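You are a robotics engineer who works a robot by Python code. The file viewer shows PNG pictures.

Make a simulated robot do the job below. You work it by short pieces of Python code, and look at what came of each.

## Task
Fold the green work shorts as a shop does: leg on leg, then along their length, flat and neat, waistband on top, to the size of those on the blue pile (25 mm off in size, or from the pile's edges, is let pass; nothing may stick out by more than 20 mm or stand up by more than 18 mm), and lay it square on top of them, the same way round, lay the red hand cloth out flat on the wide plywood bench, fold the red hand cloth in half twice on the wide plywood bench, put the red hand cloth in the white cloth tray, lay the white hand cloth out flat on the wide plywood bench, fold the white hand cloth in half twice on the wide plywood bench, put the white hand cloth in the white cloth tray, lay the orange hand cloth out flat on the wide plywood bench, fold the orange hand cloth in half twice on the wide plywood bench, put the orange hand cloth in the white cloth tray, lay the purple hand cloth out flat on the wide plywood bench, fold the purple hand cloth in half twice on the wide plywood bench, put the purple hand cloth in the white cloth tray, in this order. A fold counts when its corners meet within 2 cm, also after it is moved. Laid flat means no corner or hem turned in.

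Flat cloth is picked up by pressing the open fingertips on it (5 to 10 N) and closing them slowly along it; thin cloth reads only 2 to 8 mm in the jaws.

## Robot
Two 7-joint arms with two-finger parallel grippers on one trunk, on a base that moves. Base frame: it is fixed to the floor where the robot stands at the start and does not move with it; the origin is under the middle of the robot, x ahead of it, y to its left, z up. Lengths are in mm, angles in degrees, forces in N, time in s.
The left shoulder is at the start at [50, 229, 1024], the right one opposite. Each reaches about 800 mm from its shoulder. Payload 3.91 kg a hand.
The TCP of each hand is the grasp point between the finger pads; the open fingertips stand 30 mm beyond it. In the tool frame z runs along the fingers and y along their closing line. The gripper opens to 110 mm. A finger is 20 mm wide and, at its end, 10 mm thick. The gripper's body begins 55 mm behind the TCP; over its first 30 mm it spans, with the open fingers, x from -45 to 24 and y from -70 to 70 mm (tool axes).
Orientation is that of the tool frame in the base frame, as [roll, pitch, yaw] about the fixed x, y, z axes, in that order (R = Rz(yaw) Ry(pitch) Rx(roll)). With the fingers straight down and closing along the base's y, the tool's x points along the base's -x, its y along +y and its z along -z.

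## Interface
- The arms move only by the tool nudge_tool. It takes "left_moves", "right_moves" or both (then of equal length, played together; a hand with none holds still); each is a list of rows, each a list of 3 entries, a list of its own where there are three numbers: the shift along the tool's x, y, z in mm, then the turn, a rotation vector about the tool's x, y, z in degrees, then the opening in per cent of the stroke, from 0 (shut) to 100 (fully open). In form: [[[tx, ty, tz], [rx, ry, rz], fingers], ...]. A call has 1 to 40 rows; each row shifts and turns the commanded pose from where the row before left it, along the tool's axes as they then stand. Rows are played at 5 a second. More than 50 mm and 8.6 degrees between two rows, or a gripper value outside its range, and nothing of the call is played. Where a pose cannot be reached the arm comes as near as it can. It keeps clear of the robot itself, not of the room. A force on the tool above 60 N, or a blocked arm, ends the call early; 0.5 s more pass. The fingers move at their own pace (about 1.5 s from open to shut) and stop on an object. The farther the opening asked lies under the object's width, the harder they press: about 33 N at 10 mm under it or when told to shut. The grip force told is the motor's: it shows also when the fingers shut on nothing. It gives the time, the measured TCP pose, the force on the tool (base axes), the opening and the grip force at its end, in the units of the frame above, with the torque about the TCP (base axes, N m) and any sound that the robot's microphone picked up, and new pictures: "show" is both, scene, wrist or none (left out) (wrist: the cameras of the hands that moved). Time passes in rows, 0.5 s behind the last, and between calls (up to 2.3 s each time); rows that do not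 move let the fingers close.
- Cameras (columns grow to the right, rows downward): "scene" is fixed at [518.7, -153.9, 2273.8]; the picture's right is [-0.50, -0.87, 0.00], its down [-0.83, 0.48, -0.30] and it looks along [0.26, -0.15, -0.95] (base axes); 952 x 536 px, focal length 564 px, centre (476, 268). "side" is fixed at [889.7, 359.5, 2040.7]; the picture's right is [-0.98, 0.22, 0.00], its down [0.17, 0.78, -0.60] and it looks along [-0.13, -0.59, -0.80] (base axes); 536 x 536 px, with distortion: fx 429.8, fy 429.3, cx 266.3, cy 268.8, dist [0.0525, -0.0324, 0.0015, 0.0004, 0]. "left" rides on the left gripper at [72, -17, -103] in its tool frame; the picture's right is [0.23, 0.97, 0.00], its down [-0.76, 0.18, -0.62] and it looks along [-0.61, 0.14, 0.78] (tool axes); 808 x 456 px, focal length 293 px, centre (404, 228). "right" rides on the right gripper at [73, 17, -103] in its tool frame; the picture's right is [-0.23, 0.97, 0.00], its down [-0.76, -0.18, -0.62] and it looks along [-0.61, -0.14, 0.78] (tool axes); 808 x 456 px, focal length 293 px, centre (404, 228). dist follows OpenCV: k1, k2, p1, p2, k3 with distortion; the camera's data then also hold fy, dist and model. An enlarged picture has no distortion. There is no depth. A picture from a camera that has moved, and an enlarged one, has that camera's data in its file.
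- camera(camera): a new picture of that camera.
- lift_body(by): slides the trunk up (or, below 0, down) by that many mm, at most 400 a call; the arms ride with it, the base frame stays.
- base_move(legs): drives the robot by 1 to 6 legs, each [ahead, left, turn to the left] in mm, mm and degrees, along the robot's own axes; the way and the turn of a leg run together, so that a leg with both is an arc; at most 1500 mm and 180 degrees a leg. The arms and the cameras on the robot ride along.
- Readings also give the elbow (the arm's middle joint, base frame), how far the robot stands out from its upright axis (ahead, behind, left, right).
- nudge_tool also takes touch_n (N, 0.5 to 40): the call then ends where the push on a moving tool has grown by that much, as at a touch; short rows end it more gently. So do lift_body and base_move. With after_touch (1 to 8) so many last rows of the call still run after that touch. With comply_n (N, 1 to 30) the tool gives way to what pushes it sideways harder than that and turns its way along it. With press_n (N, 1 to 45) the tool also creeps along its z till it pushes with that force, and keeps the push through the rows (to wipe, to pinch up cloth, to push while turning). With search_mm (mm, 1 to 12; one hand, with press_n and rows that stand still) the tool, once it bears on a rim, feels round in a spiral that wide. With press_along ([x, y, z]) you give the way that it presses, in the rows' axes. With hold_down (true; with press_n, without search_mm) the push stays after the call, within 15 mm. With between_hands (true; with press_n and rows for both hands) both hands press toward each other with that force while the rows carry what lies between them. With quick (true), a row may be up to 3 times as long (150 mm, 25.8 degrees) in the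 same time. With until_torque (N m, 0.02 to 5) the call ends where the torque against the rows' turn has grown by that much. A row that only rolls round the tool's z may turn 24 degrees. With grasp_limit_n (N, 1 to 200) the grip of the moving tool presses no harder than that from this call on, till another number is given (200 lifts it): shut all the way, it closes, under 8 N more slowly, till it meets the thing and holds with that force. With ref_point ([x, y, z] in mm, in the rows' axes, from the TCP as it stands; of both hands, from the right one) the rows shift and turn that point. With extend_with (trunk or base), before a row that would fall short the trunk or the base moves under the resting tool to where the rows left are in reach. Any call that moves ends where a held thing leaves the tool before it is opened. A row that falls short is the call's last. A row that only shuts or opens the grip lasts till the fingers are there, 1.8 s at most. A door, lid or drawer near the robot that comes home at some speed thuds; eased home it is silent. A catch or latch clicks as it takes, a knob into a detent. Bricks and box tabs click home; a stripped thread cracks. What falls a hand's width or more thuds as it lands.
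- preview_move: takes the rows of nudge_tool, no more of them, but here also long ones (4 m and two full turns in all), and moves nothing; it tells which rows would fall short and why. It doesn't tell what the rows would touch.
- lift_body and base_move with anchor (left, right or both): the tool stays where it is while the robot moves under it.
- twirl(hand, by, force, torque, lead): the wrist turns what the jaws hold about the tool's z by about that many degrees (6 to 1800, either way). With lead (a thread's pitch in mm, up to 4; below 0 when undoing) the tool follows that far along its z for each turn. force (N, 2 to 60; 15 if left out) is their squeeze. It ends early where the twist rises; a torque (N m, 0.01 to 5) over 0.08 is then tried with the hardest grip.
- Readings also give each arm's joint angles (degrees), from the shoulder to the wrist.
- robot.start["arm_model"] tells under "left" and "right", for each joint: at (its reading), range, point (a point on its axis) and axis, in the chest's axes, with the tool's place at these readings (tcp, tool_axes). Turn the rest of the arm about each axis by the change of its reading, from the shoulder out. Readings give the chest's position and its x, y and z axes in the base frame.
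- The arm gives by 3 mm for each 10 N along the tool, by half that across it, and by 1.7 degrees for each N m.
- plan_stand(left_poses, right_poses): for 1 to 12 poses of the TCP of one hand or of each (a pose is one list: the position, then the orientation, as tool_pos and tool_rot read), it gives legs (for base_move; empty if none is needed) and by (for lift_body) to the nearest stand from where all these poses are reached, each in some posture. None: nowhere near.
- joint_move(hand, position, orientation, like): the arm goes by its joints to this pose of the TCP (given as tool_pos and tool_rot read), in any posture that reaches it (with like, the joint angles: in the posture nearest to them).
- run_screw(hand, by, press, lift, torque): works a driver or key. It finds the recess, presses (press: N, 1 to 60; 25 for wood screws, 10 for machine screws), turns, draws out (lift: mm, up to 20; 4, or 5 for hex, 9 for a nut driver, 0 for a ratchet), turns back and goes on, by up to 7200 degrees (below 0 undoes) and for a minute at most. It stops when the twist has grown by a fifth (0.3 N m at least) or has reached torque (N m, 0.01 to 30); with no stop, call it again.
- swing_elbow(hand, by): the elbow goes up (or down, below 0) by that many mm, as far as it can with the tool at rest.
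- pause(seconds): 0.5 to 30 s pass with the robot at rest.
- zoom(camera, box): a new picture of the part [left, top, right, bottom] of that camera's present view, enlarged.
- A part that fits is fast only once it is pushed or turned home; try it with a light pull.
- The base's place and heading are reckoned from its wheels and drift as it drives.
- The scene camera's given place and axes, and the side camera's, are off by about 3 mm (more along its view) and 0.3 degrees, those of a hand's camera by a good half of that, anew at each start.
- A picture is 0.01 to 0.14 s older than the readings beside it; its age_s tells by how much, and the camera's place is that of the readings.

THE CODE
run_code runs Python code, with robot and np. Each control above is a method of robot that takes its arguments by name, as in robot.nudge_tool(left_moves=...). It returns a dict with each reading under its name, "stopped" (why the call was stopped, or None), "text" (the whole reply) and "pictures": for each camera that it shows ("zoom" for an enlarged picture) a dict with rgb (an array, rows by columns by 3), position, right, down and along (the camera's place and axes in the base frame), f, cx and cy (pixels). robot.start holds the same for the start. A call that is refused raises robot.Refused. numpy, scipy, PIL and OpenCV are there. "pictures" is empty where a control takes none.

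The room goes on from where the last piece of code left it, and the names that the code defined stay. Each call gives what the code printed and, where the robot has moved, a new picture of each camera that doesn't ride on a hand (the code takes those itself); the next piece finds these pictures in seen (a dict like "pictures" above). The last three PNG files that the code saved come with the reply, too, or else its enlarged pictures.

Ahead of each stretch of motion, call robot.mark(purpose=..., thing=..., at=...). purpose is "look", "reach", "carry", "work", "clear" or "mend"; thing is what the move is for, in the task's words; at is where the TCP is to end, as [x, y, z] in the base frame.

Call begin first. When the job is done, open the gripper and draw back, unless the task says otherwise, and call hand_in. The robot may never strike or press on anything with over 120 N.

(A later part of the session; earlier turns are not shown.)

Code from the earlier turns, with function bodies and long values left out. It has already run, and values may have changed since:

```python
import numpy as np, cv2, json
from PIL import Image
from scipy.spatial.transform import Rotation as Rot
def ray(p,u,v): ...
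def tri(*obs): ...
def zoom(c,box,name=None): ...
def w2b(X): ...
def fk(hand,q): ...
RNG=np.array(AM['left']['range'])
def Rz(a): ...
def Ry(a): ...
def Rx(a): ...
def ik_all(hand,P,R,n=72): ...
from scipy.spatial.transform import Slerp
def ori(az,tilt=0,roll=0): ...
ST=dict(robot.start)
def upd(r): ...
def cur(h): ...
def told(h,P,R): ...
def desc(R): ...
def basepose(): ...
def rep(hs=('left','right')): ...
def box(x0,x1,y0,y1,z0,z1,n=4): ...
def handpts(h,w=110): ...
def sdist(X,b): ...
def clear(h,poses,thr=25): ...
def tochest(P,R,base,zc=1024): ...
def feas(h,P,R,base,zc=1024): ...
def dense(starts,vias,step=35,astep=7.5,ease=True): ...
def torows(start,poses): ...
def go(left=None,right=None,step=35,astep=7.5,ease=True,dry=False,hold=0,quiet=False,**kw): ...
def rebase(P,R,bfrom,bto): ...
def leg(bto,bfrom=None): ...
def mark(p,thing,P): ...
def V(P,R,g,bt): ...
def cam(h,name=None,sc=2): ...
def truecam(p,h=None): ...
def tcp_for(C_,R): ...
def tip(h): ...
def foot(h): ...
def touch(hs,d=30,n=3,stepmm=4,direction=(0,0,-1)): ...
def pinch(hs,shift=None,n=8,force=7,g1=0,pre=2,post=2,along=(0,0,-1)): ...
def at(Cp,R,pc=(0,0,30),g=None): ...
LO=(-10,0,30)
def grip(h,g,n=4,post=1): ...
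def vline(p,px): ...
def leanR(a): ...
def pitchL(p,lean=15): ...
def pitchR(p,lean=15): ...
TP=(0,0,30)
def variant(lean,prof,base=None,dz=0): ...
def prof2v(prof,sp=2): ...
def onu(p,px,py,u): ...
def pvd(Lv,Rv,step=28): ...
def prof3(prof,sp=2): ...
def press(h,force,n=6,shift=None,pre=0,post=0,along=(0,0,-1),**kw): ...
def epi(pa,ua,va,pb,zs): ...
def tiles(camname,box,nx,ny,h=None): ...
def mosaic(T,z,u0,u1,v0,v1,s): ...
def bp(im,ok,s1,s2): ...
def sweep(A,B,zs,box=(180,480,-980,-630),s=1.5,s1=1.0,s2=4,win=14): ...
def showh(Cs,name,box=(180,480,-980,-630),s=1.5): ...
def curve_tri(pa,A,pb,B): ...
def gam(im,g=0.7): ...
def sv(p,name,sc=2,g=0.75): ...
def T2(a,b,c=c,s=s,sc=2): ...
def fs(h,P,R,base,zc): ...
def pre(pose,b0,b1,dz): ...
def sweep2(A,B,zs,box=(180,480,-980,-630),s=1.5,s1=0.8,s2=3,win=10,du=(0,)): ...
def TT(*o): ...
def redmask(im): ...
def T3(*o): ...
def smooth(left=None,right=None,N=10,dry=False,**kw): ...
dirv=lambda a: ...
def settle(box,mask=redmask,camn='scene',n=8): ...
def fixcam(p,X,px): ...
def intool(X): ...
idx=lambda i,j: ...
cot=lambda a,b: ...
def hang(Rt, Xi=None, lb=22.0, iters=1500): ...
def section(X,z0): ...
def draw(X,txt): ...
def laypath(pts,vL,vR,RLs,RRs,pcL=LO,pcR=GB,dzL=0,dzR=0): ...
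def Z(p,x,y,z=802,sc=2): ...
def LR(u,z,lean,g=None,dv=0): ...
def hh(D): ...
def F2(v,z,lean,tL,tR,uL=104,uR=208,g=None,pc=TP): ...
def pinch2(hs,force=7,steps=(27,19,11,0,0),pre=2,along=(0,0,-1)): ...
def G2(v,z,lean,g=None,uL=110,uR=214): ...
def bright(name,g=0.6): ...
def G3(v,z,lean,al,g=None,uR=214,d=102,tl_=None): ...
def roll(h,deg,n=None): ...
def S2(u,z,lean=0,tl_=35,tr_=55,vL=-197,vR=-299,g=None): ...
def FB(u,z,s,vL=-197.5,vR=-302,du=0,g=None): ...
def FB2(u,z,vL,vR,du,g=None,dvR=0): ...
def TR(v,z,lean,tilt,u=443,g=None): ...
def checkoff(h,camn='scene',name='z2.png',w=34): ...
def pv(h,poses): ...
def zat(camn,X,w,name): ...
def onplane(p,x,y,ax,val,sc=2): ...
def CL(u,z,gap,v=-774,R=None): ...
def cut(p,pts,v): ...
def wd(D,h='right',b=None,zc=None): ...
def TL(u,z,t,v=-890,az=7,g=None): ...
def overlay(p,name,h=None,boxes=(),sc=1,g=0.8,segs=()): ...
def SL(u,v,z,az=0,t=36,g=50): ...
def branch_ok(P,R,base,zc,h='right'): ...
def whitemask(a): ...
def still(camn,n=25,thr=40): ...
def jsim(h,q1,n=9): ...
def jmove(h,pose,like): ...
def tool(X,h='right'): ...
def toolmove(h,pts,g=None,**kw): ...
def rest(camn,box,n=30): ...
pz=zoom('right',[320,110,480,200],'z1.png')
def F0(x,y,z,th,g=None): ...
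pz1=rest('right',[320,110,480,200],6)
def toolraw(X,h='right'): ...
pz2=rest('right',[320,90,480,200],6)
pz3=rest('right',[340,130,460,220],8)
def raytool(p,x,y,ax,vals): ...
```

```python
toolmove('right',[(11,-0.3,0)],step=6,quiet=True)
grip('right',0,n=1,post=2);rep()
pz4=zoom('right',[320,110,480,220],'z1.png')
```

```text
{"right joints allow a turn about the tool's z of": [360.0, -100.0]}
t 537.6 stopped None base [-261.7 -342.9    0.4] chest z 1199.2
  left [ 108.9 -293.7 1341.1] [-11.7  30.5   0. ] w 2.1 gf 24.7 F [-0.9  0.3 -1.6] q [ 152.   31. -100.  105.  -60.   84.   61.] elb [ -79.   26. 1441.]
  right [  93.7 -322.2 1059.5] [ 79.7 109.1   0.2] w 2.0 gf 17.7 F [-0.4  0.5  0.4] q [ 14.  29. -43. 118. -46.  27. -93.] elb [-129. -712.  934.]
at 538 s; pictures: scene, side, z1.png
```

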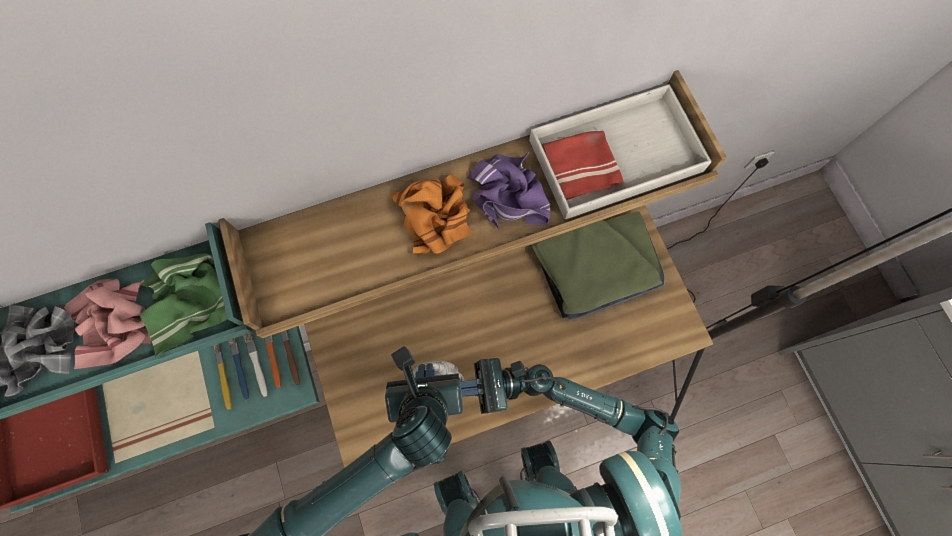

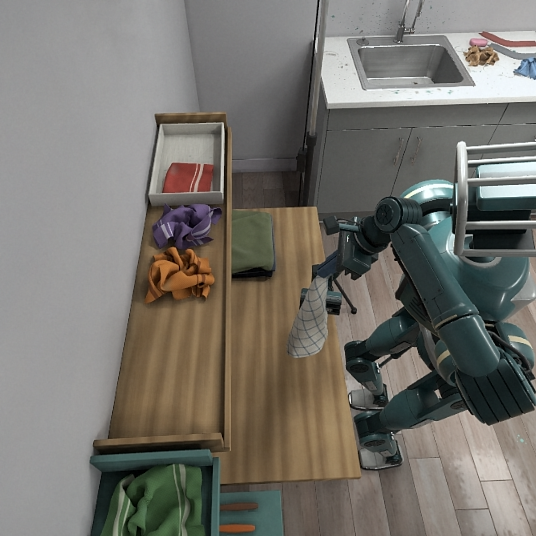

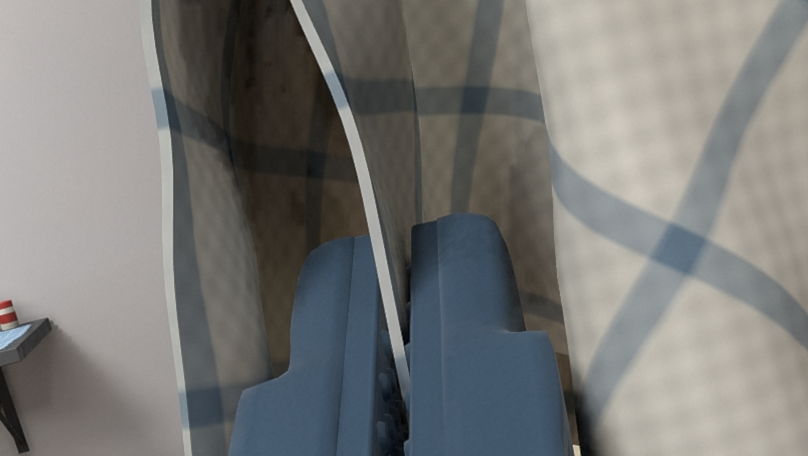

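```python
HB=(10,0,12)
Pl,Rl=cur('left');Pr,Rr=cur('right')
A0=Pl+Rl@LO;B0=Pr+Rr@HB;print(A0,B0,np.linalg.norm(A0-B0))
def RW(u,v,z,t,k=15,g=None): return at((u,v,z),ori(0,t,90)@Ry(k),HB,g)
def LW(u,v,z,az,t,g=None): return at((u,v,z),ori(az,t),LO,g)
Rend=RW(150,-500,1140,45)[1]
sl=Slerp([0,1],Rot.from_matrix([Rr,Rend]));print(np.degrees(Rot.from_matrix(Rr.T@Rend).magnitude()))
Lv=[LW(122,-285,1285,-15,33),LW(135,-272,1225,-20,38),LW(150,-264,1140,-25,45)]
Rv=[at((105,-400,1085),sl(0.3).as_matrix(),HB),at((128,-470,1108),sl(0.65).as_matrix(),HB),RW(150,-498,1140,45)]
D=go(Lv,Rv,step=22,astep=6,dry=True)
print(wd(D,'left'),wd(D,'right'),hh(D))
print([int(np.linalg.norm(a[0]+a[1]@LO-b[0]-b[1]@HB)) for a,b in zip(D['left'],D['right'])])
```

```text
[ 115.3 -295.  1310.2] [  95.2 -314.3 1072.9] 238.93649175808432
140.67272520161814
rows 25 {'left': {}, 'right': {}}
right hand would fall short: row 11, 12, 13, 14, 15, 16, 17, 18, 19, 20, 21, 22, 23, 24 (row 11: joint 4 at its end (1 is at the shoulder); short by 8.0 mm and 5.0 degrees; another posture of the arm reaches the last pose; with extend_with the robot looks for a place from which the rows are in reach)
[412, 409, 405, 402, 397, 393, 388, 383, 377, 371, 364, 357, 349, 342, 335, 328, 320, 312, 304, 296, 288, 281, 274, 268, 265] [341, 329, 316, 303, 290, 276, 263, 249, 236, 224, 212, 201, 192, 184, 179, 177, 179, 183, 191, 201, 215, 230, 248, 266, 272] [230, 226, 222, 218, 214, 212, 210, 209, 208, 207, 204, 194, 185, 174, 157, 139, 123, 109, 99, 94, 86, 77, 69, 64, 64]
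[238, 236, 234, 233, 232, 231, 231, 231, 231, 230, 230, 230, 230, 230, 230, 230, 229, 229, 229, 229, 230, 231, 232, 233, 234]
at 538 s; pictures: scene, side
```

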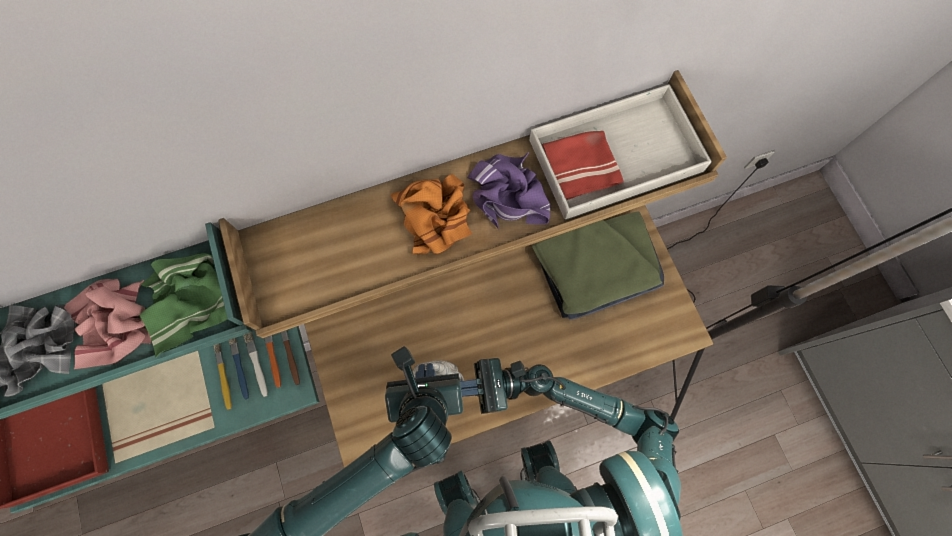

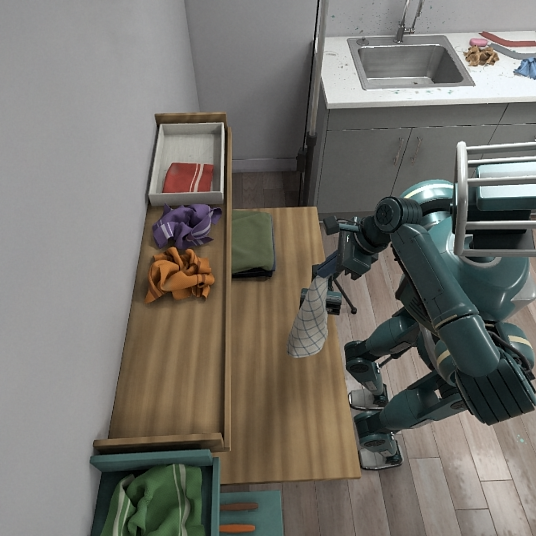

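```python
Rend=RW(150,-500,1140,40)[1];sl=Slerp([0,1],Rot.from_matrix([Rr,Rend]))
Lv=[LW(165,-287,1292,-15,33),LW(200,-274,1232,-20,38),LW(205,-264,1135,-26,46)]
Rv=[at((170,-385,1085),sl(0.22).as_matrix(),HB),at((205,-468,1108),sl(0.6).as_matrix(),HB),RW(205,-499,1135,42)]
D=go(Lv,Rv,step=22,astep=6,dry=True)
print(wd(D,'left'),wd(D,'right'),hh(D))
print([int(np.linalg.norm(a[0]+a[1]@LO-b[0]-b[1]@HB)) for a,b in zip(D['left'],D['right'])])
```

```text
rows 26 {'left': {}, 'right': {}}
right hand would fall short: row 25 (row 25: the arm would meet the robot's body; short by 4.0 mm and 5.0 degrees; another posture of the arm reaches the last pose; with extend_with the robot looks for a place from which the rows are in reach)
[414, 415, 417, 418, 418, 417, 415, 413, 410, 407, 403, 399, 394, 389, 384, 377, 370, 362, 354, 347, 339, 332, 324, 317, 311, 309] [345, 343, 341, 337, 331, 322, 312, 301, 290, 280, 270, 260, 252, 246, 242, 240, 240, 243, 249, 256, 266, 278, 291, 306, 320, 326] [230, 224, 219, 215, 212, 210, 208, 206, 206, 206, 202, 194, 187, 175, 160, 144, 128, 113, 103, 97, 91, 85, 76, 68, 66, 67]
[237, 234, 232, 231, 229, 229, 228, 228, 228, 228, 228, 229, 229, 230, 230, 230, 229, 229, 230, 230, 231, 231, 232, 233, 234, 235]
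at 538 s; pictures: scene, side
```

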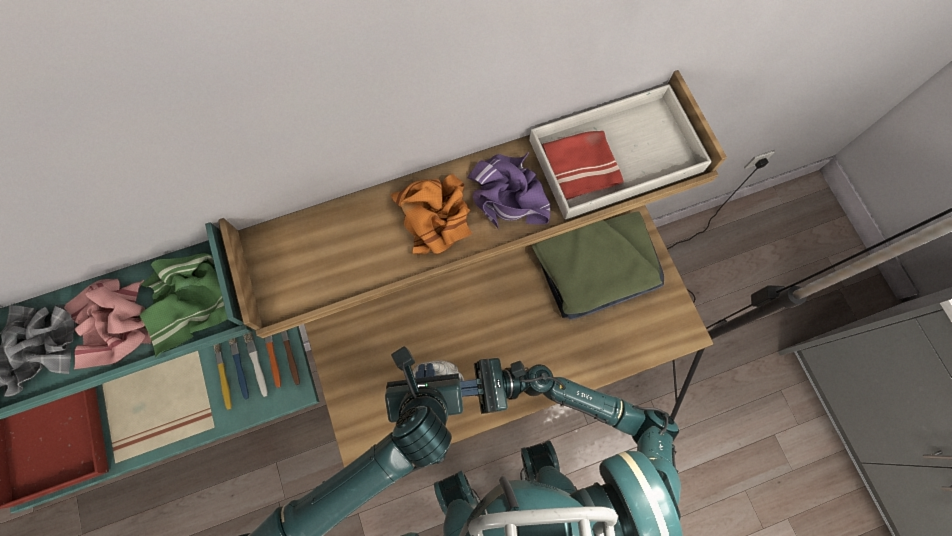

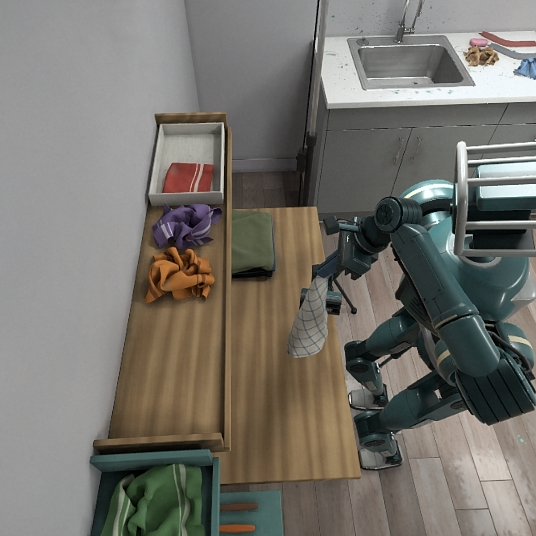

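```python
b=basepose();zc=ST['chest position'][2]
for t in (42,55,65):
    P,R,_=RW(215,-499,1130,t);Pc,Rc_=tochest(P,R,b,zc)
    print('t',t)
    for sw,q,e,_ in ik_all('right',Pc,Rc_,12): print('  ',int(sw),q.round(),(Rz(b[2])@e+[b[0],b[1],zc]).round())
print(RNG)
```

```text
t 42
   90 [  98.   36.  -84.  121.   58. -107.   -6.] [  52. -734. 1238.]
   120 [ 128.   31. -116.  121.   73.  -83.    5.] [  12. -714. 1363.]
   150 [ 150.   15. -141.  121.   85.  -57.   10.] [ -46. -637. 1454.]
   150 [ 150.   15. -141.  121.  -95.   57. -170.] [ -46. -637. 1454.]
t 55
   0 [  33.  -15.  -22.  128.  -39. -111.  -88.] [ -35. -484.  958.]
   0 [ 33. -15. -22. 128. 141. 111.  92.] [ -35. -484.  958.]
   90 [  94.   36.  -86.  128.   42. -109.   -1.] [  52. -737. 1221.]
   120 [ 126.   31. -117.  128.   57.  -88.   17.] [  20. -713. 1353.]
   120 [ 126.   31. -117.  128. -123.   88. -163.] [  20. -713. 1353.]
   150 [ 148.   14. -140.  128.   66.  -64.   30.] [ -36. -633. 1449.]
   150 [ 148.   14. -140.  128. -114.   64. -150.] [ -36. -633. 1449.]
t 65
   0 [  25.  -13.  -25.  132.  -41. -100.  -83.] [ -65. -494.  936.]
   0 [ 25. -13. -25. 132. 139. 100.  97.] [ -65. -494.  936.]
   30 [  39.   10.  -38.  132.  -22. -114.  -58.] [  -3. -614.  972.]
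   30 [ 39.  10. -38. 132. 158. 114. 122.] [  -3. -614.  972.]
   90 [  91.   36.  -89.  132.   28. -111.    2.] [  52. -737. 1206.]
   120 [ 123.   30. -119.  132.   44.  -94.   25.] [  30. -708. 1341.]
   120 [ 123.   30. -119.  132. -136.   94. -155.] [  30. -708. 1341.]
   150 [ 145.   12. -141.  132.   54.  -73.   43.] [ -20. -623. 1440.]
   150 [ 145.   12. -141.  132. -126.   73. -137.] [ -20. -623. 1440.]
[[ -66.  170.]
 [ -23.  147.]
 [-147.  147.]
 [   2.  144.]
 [-164.  164.]
 [-115.  115.]
 [-172.  172.]]
at 538 s; pictures: none, as the robot has not moved
```

```python
Rend=RW(150,-500,1140,70)[1];sl=Slerp([0,1],Rot.from_matrix([Rr,Rend]))
Lv=[LW(165,-287,1290,-15,33),LW(210,-274,1228,-20,38),LW(225,-264,1125,-26,48)]
Rv=[at((170,-385,1085),sl(0.22).as_matrix(),HB),at((212,-468,1105),sl(0.6).as_matrix(),HB),RW(225,-499,1125,70)]
D=go(Lv,Rv,step=22,astep=6,dry=True)
print(wd(D,'left'),wd(D,'right'),hh(D))
print([int(np.linalg.norm(a[0]+a[1]@LO-b[0]-b[1]@HB)) for a,b in zip(D['left'],D['right'])])
L2=[LW(275,-264,1095,-28,50),LW(326,-264,1066,-28,52),LW(312,-264,1040,-28,50),LW(200,-264,945,-28,42),LW(85,-264,845,-30,32),LW(50,-264,808,-30,27)]
R2=[RW(268,-499,1098,68),RW(312,-499,1072,68),RW(298,-499,1046,66),RW(186,-499,952,56),RW(72,-499,856,48),RW(37,-499,824,44)]
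D=go(Lv+L2,Rv+R2,step=30,astep=7,dry=True);print(wd(D,'left'),wd(D,'right'))
```

```text
rows 23 {'left': {}, 'right': {}}
every row is in reach
[414, 415, 416, 417, 416, 414, 412, 410, 407, 403, 399, 395, 389, 383, 375, 367, 359, 351, 343, 335, 327, 321, 318] [347, 350, 351, 351, 348, 342, 335, 327, 318, 309, 300, 291, 283, 277, 271, 267, 265, 265, 267, 271, 277, 284, 287] [229, 223, 216, 211, 208, 205, 203, 202, 202, 202, 201, 200, 186, 170, 155, 140, 127, 118, 111, 99, 88, 80, 77]
[237, 233, 231, 229, 227, 226, 226, 226, 226, 227, 228, 229, 229, 229, 229, 229, 229, 230, 231, 232, 233, 234, 235]
rows 36 {'left': {('body', 'shelf'): (4, 22), ('body', 'lip'): (4, 22), ('fing', 'bench'): (8, 35)}, 'right': {('fing', 'bench'): (1, 35)}}
right hand would fall short: row 34 (row 34: the arm would meet the robot's body; short by 10.0 mm and 1.0 degrees; another posture of the arm reaches the last pose; with extend_with the robot looks for a place from which the rows are in reach)
[414, 415, 416, 416, 415, 412, 409, 405, 401, 396, 389, 381, 371, 360, 349, 339, 329, 322, 319, 337, 362, 390, 397, 385, 371, 354, 337, 321, 308, 298, 289, 282, 279, 279, 283, 285] [347, 350, 352, 350, 343, 335, 325, 314, 304, 293, 283, 275, 268, 263, 260, 262, 267, 277, 289, 311, 336, 363, 372, 363, 351, 337, 323, 311, 302, 295, 290, 287, 287, 289, 293, 294]
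at 538 s; pictures: scene, side
```

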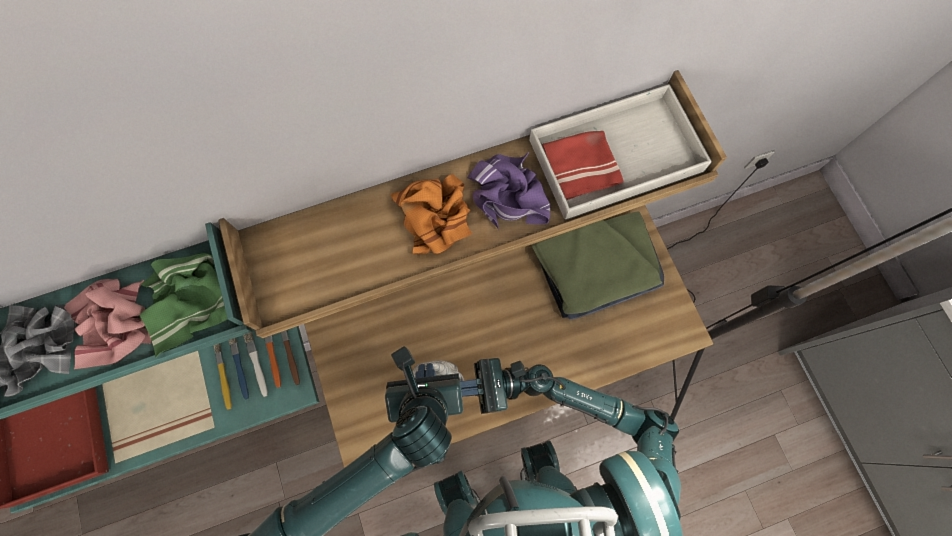

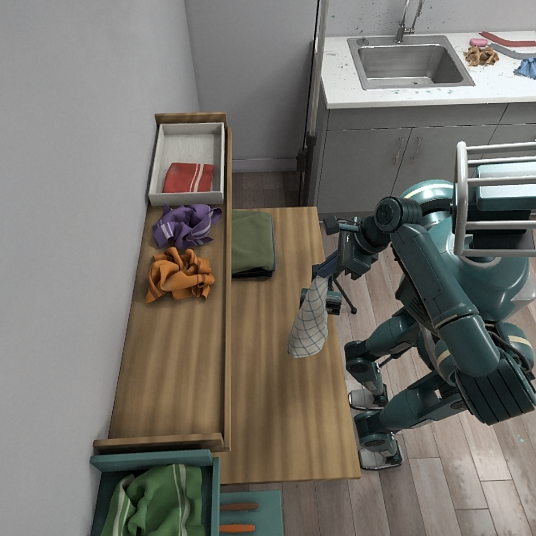

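```python
mark('carry','white hand cloth',Rv[-1][0])
go(Lv,Rv,step=22,astep=6)
pl=cam('left','l.png');pr=cam('right','r.png')
ps=zat('side',(225,-380,1000),90,'z2.png')
```

```text
{"left joints allow a turn about the tool's z of": [250.0, -110.0], "right joints allow a turn about the tool's z of": [0.0, -220.0]}
t 542.6 stopped None base [-261.8 -342.8    0.4] chest z 1198.8
  left [ 209.4 -263.5 1152.5] [-28.1  48.7  -1.3] w 2.0 gf 24.6 F [  0.7 -16.4  -1.2] q [ 129.   47. -117.  126. -111.   47.   66.] elb [ -32.   97. 1334.]
  right [ 215.4 -477.8 1128.6] [-14.4  70.5  84.7] w 2.0 gf 17.5 F [-2.3 16.1 -0.1] q [ 25.  -8. -30. 130. -39. -95. -74.] elb [ -67. -519.  929.]
at 545 s; pictures: scene, side, l.png, r.png, z2.png
```

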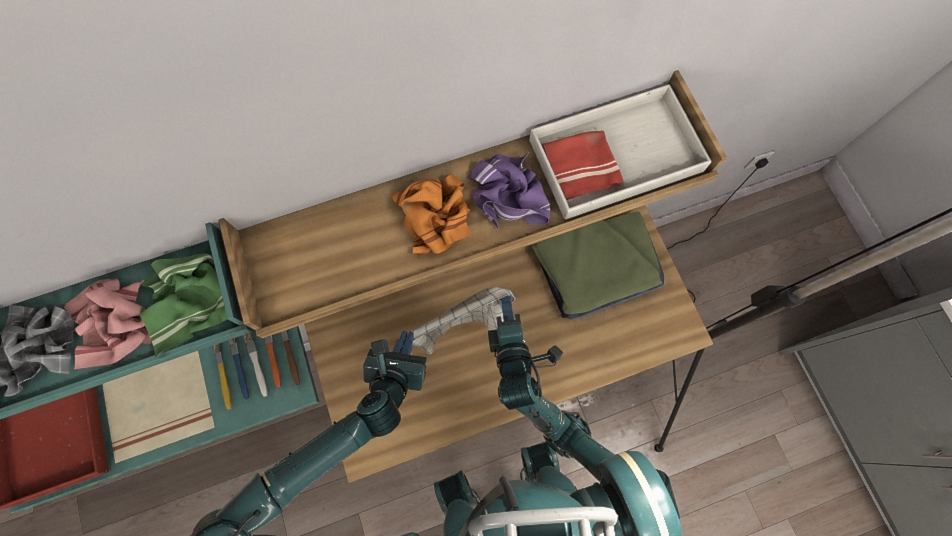

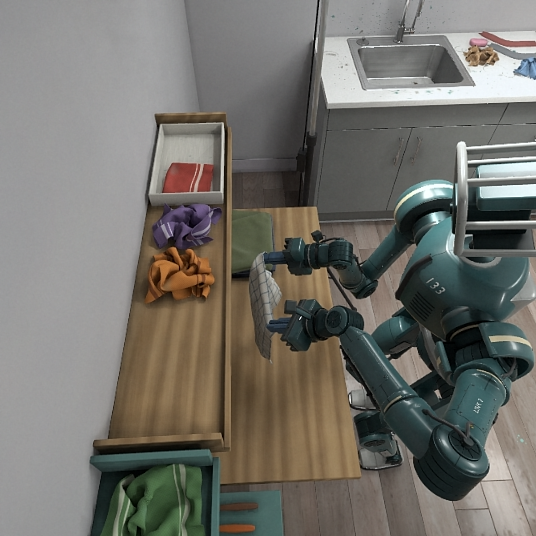

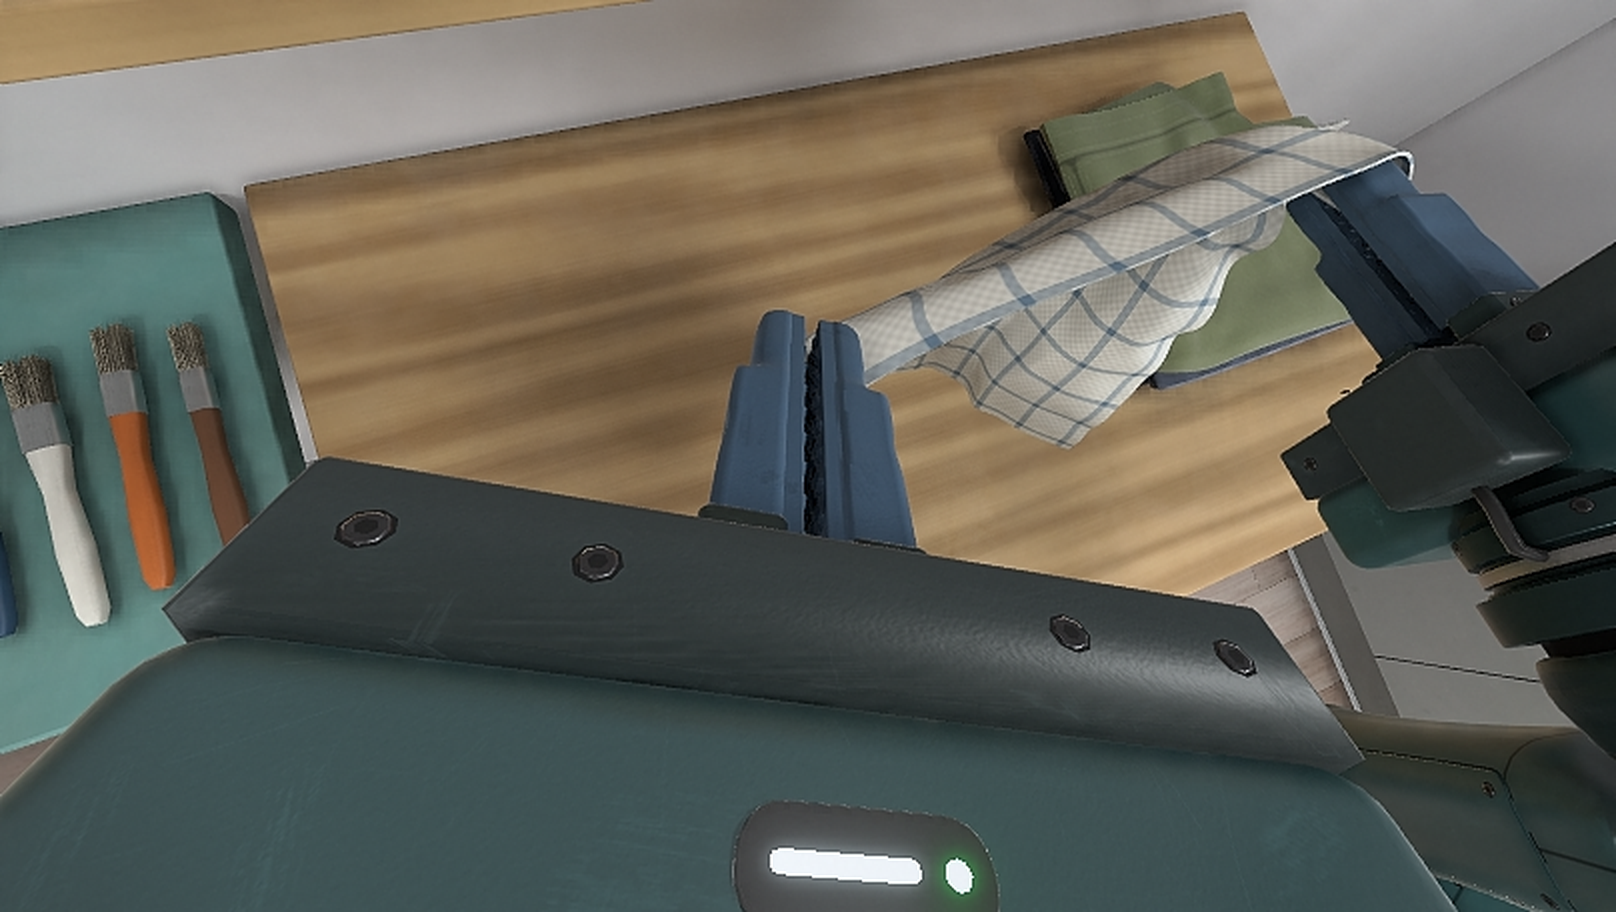

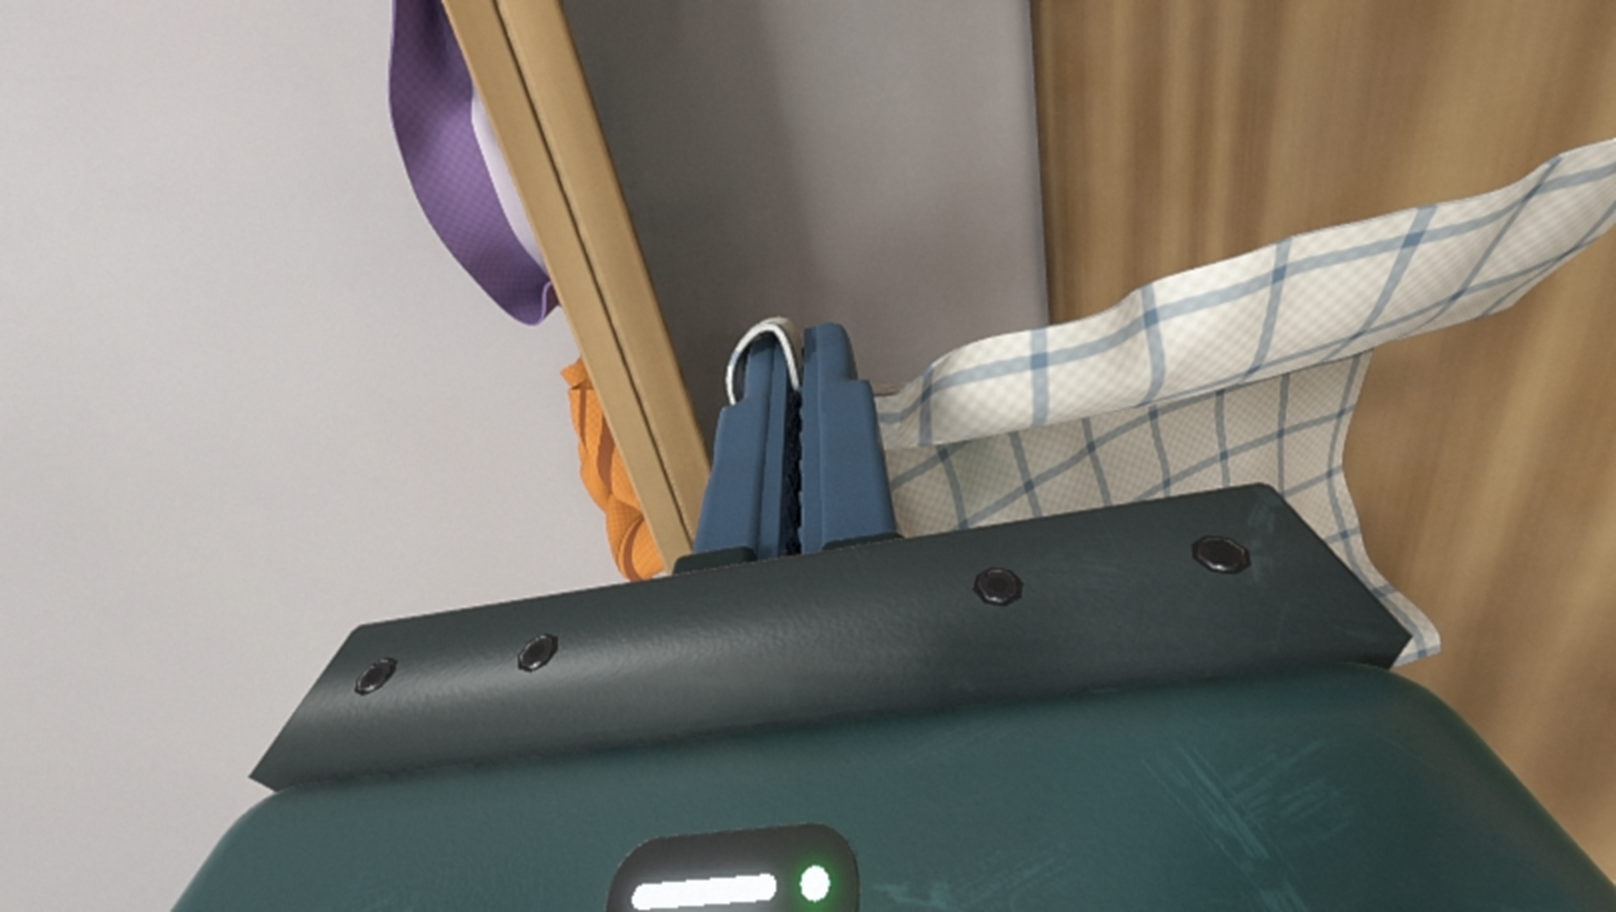

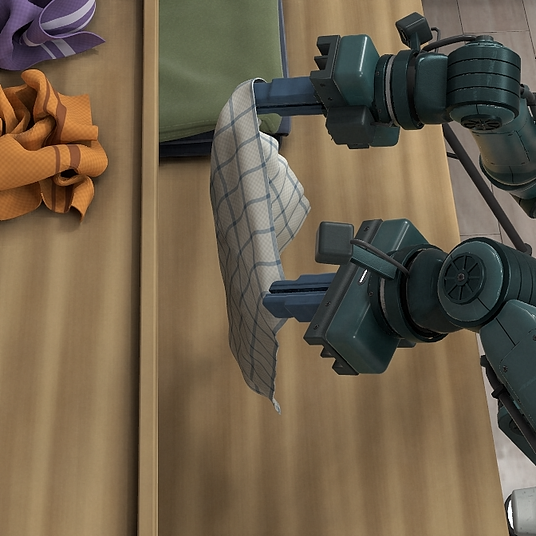

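```python
def RW(u,v,z,t,k=15,g=None): return at((u,v,z),ori(0,t,-90)@Ry(k),HB,g)
T0=tip('right');print(T0,desc(RW(225,-499,1125,70)[1]))
Rv=[at(T0+[0,7,0],ori(-11,70,62)),at(T0+[0,4,2],ori(0,70,0)),RW(225,-497,1125,70)]
D=go(None,Rv,step=22,astep=8.3,dry=True)
Dl={'left':[(*cur('left'),0)]*len(D['right']),'right':D['right']};print(hh(Dl),wd(D))
```

```text
[ 242.8 -484.8 1118.6] [ 15.9  70.7 -84.6]
rows 24 {'right': {}}
every row is in reach
[68, 70, 73, 68, 67, 70, 73, 80, 86, 94, 95, 95, 98, 104, 111, 120, 126, 121, 118, 119, 122, 127, 129, 129] [287, 285, 284, 282, 279, 276, 273, 270, 267, 265, 263, 262, 259, 257, 255, 253, 251, 251, 250, 250, 251, 252, 254, 254]
at 548 s; pictures: scene, side
```

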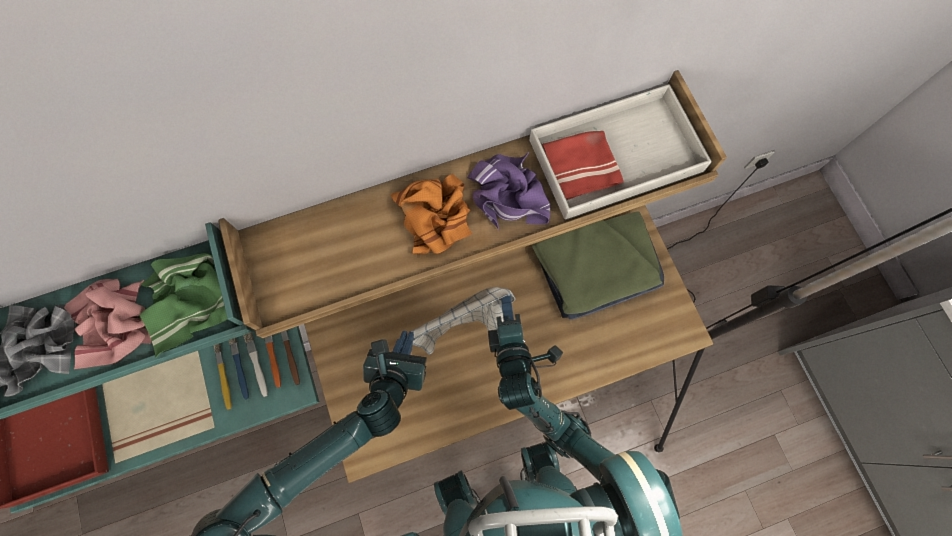

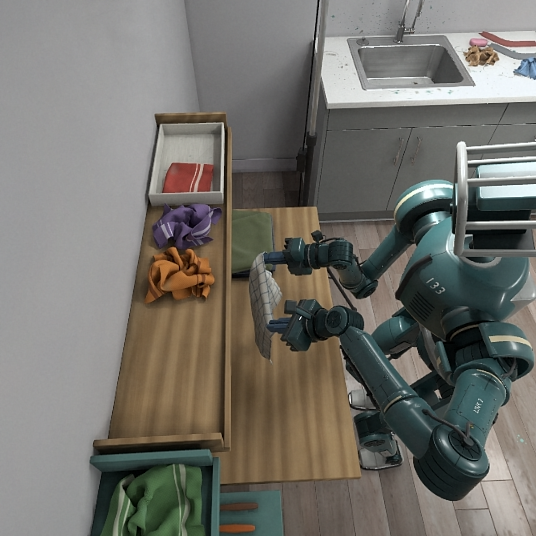

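```python
mark('mend','white hand cloth',Rv[-1][0])
go(None,Rv,step=22,astep=8.3);rep(['left'])
pl=cam('left','l.png');pr=cam('right','r.png')
ps=zat('side',(225,-380,1000),90,'z2.png')
Pl,Rl=cur('left');Pr,Rr=cur('right');print(Pl+Rl@LO,Pr+Rr@HB)
```

```text
{"right joints allow a turn about the tool's z of": [360.0, -20.0]}
t 553.3 stopped None base [-261.7 -342.9    0.4] chest z 1197.7
  right [ 216.7 -516.  1128.5] [ 15.1  71.  -84.6] w 2.0 gf 17.9 F [-0.7  5.6  0.5] q [ 110.   60. -114.  138.   18.  -59. -173.] elb [ -48. -833. 1249.]
t 553.3 stopped None base [-261.7 -342.9    0.4] chest z 1197.7
  left [ 209.6 -259.  1152.1] [-26.8  48.1  -0.5] w 2.0 gf 24.8 F [-0.3 -5.  -2. ] q [ 130.   46. -118.  126. -110.   48.   66.] elb [ -34.   97. 1336.]
[ 223.5 -266.2 1124.6] [ 225.4 -503.3 1125.5]
at 554 s; pictures: scene, side, l.png, r.png, z2.png
```

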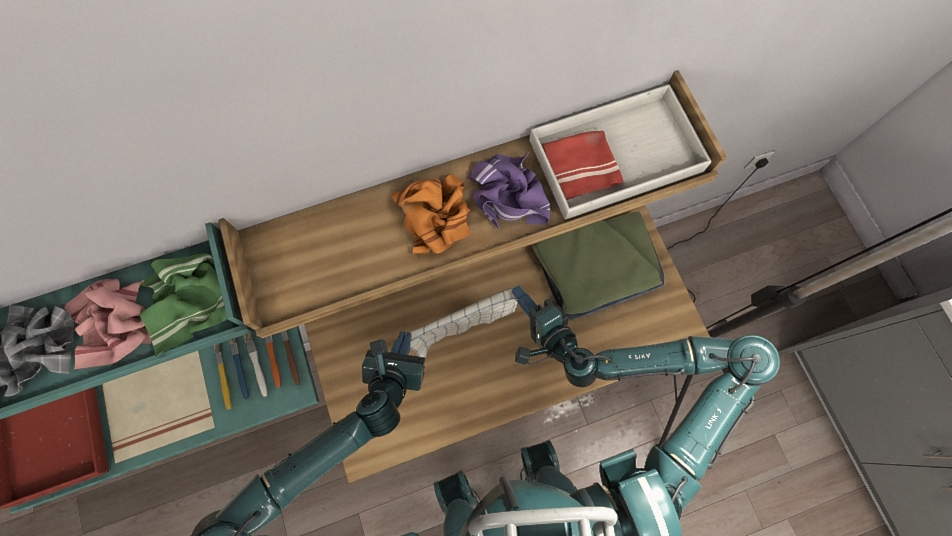

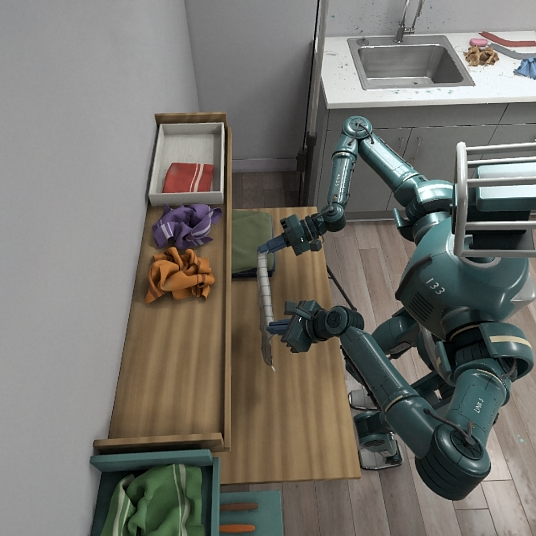

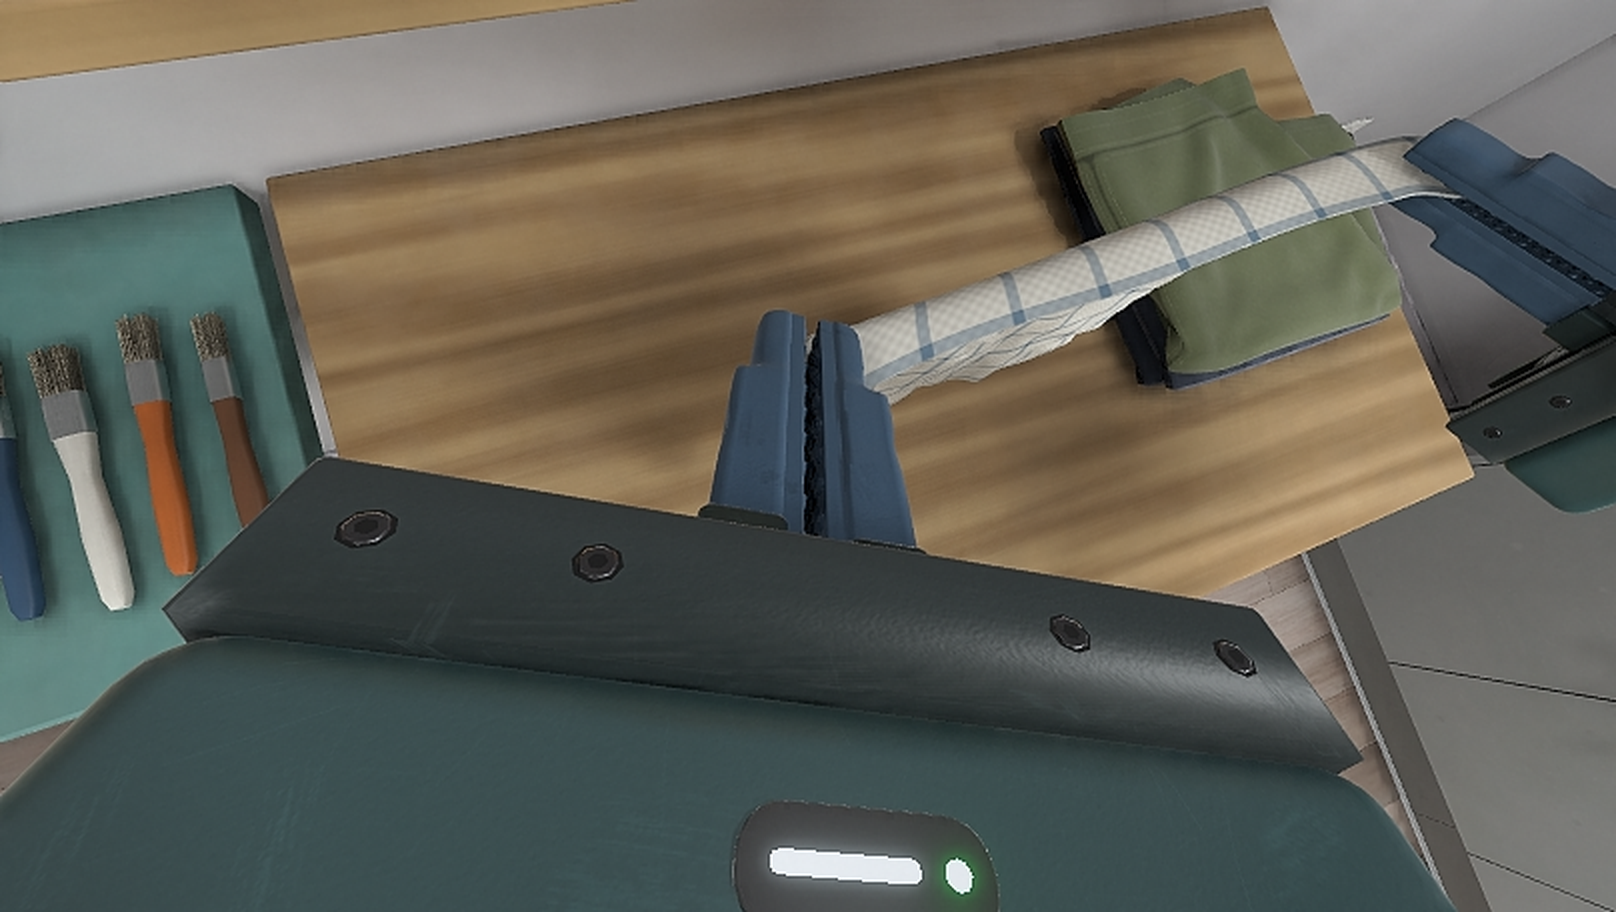

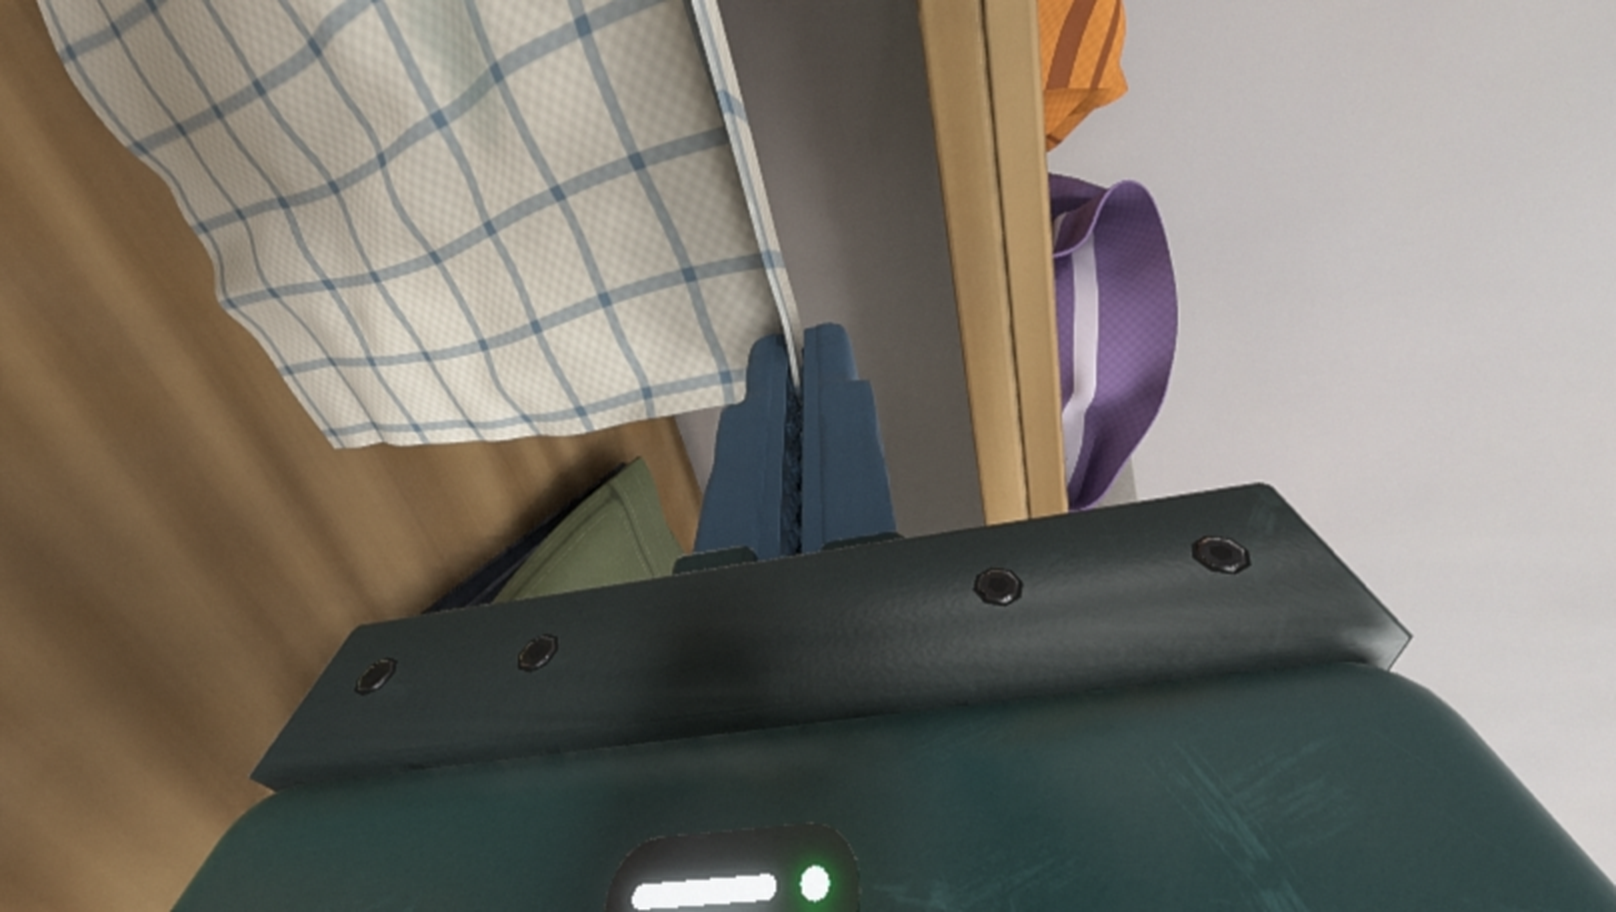

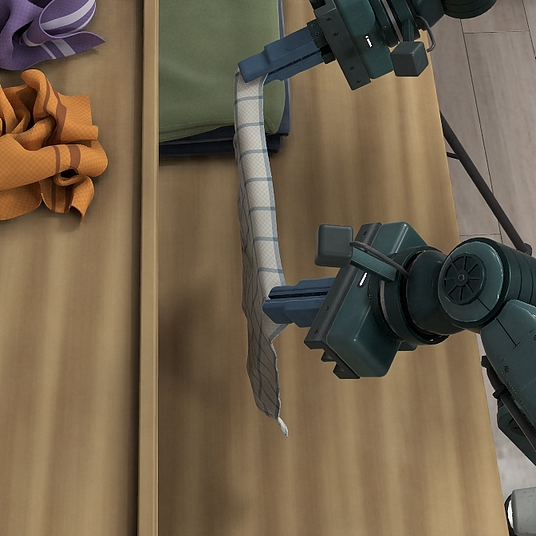

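```python
L2=[LW(272,-267,1097,-28,52),LW(316,-267,1066,-28,56),LW(304,-267,1038,-28,53),LW(196,-267,945,-28,43),LW(88,-267,848,-30,32),LW(58,-267,814,-30,27)]
R2=[RW(268,-500,1100,70),RW(308,-500,1071,68),RW(295,-500,1043,66),RW(186,-500,951,56),RW(78,-500,857,48),RW(48,-500,829,44)]
D=go(L2,R2,step=28,astep=7,dry=True);print(wd(D,'left'),wd(D,'right'),hh(D))
print(R2[-1][0]+R2[-1][1]@TP)
```

```text
rows 19 {'left': {('body', 'shelf'): (17, 4), ('body', 'lip'): (17, 4), ('fing', 'bench'): (14, 18)}, 'right': {('fing', 'bench'): (6, 18)}}
every row is in reach
[322, 336, 351, 372, 380, 375, 365, 352, 338, 323, 311, 301, 293, 286, 281, 279, 280, 284, 286] [260, 281, 303, 331, 344, 337, 328, 315, 301, 288, 277, 268, 262, 258, 255, 255, 257, 260, 261] [137, 137, 138, 139, 140, 139, 138, 137, 135, 133, 132, 130, 129, 127, 126, 124, 122, 120, 119]
[  61.9 -505.   814.6]
at 554 s; pictures: scene, side
```

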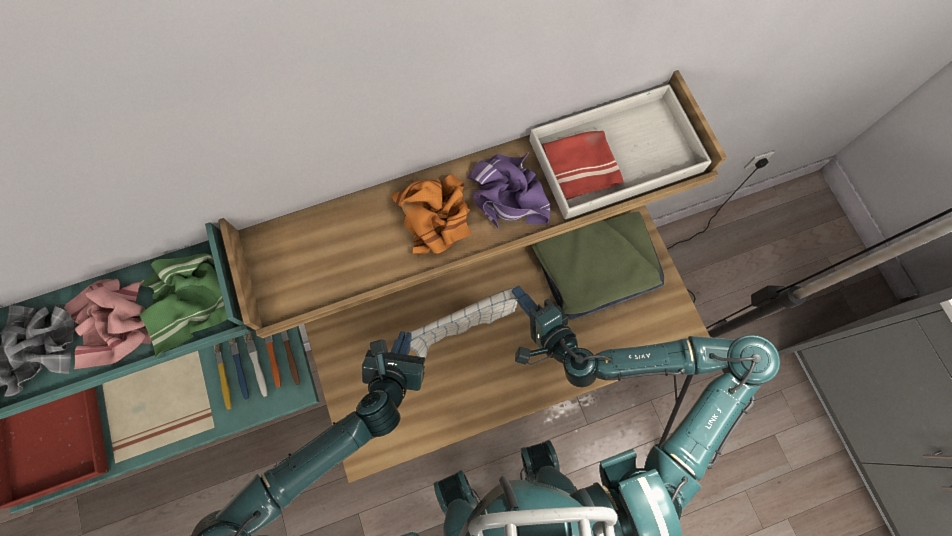

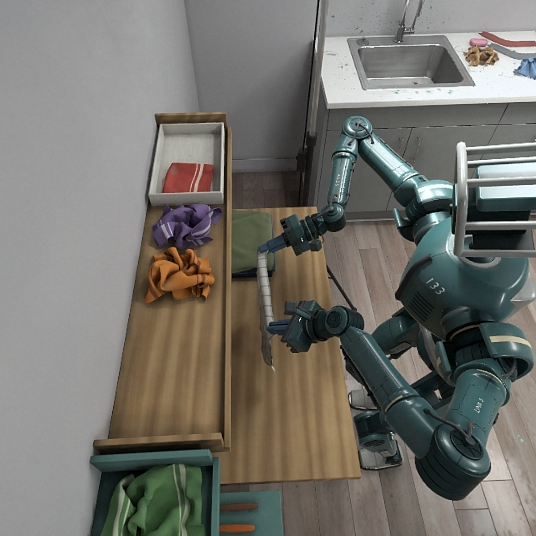

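```python
prt=truecam(pr,'right')
for u in (225,240,255): print('C',onplane(prt,335,447,0,u))
for v in (-255,-265,-275): print('D',onplane(ps,277,417,1,v,1))
pz=zat('side',(235,-500,865),40,'z1.png')
```

```text
C [ 225.  -516.   920.9]
C [ 240.  -521.9  886.1]
C [ 255.  -527.8  851.3]
D [ 223.  -255.   946.6]
D [ 222.3 -265.   924.6]
D [ 221.5 -275.   902.6]
at 554 s; pictures: z1.png
```

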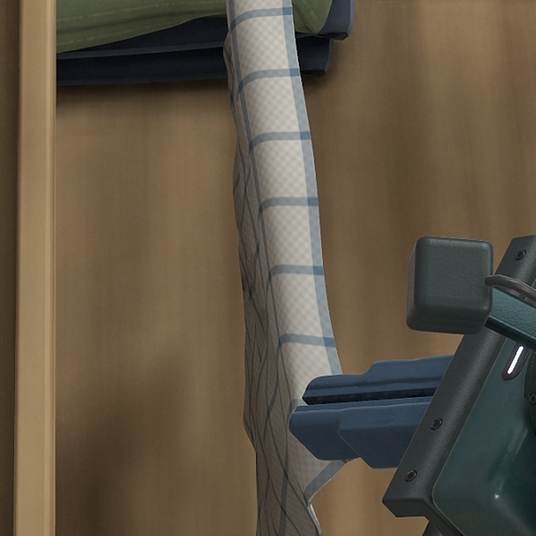

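```python
pr=cam('right');prt=truecam(pr,'right')
overlay(prt,'r.png',sc=2,g=1,segs=[((240,-520,z),(240,-250,z)) for z in (850,880,910)]+[((240,-520,850),(240,-520,1100))])
ps=zat('side',(225,-265,930),40,'z2.png')
overlay(ps,'z2.png',g=1,segs=[((225,-250,850),(225,-250,1120))]+[((215,-250,z),(235,-250,z)) for z in (850,900,950,1000,1050)])
```

```text
at 554 s; pictures: r.png, z2.png
```

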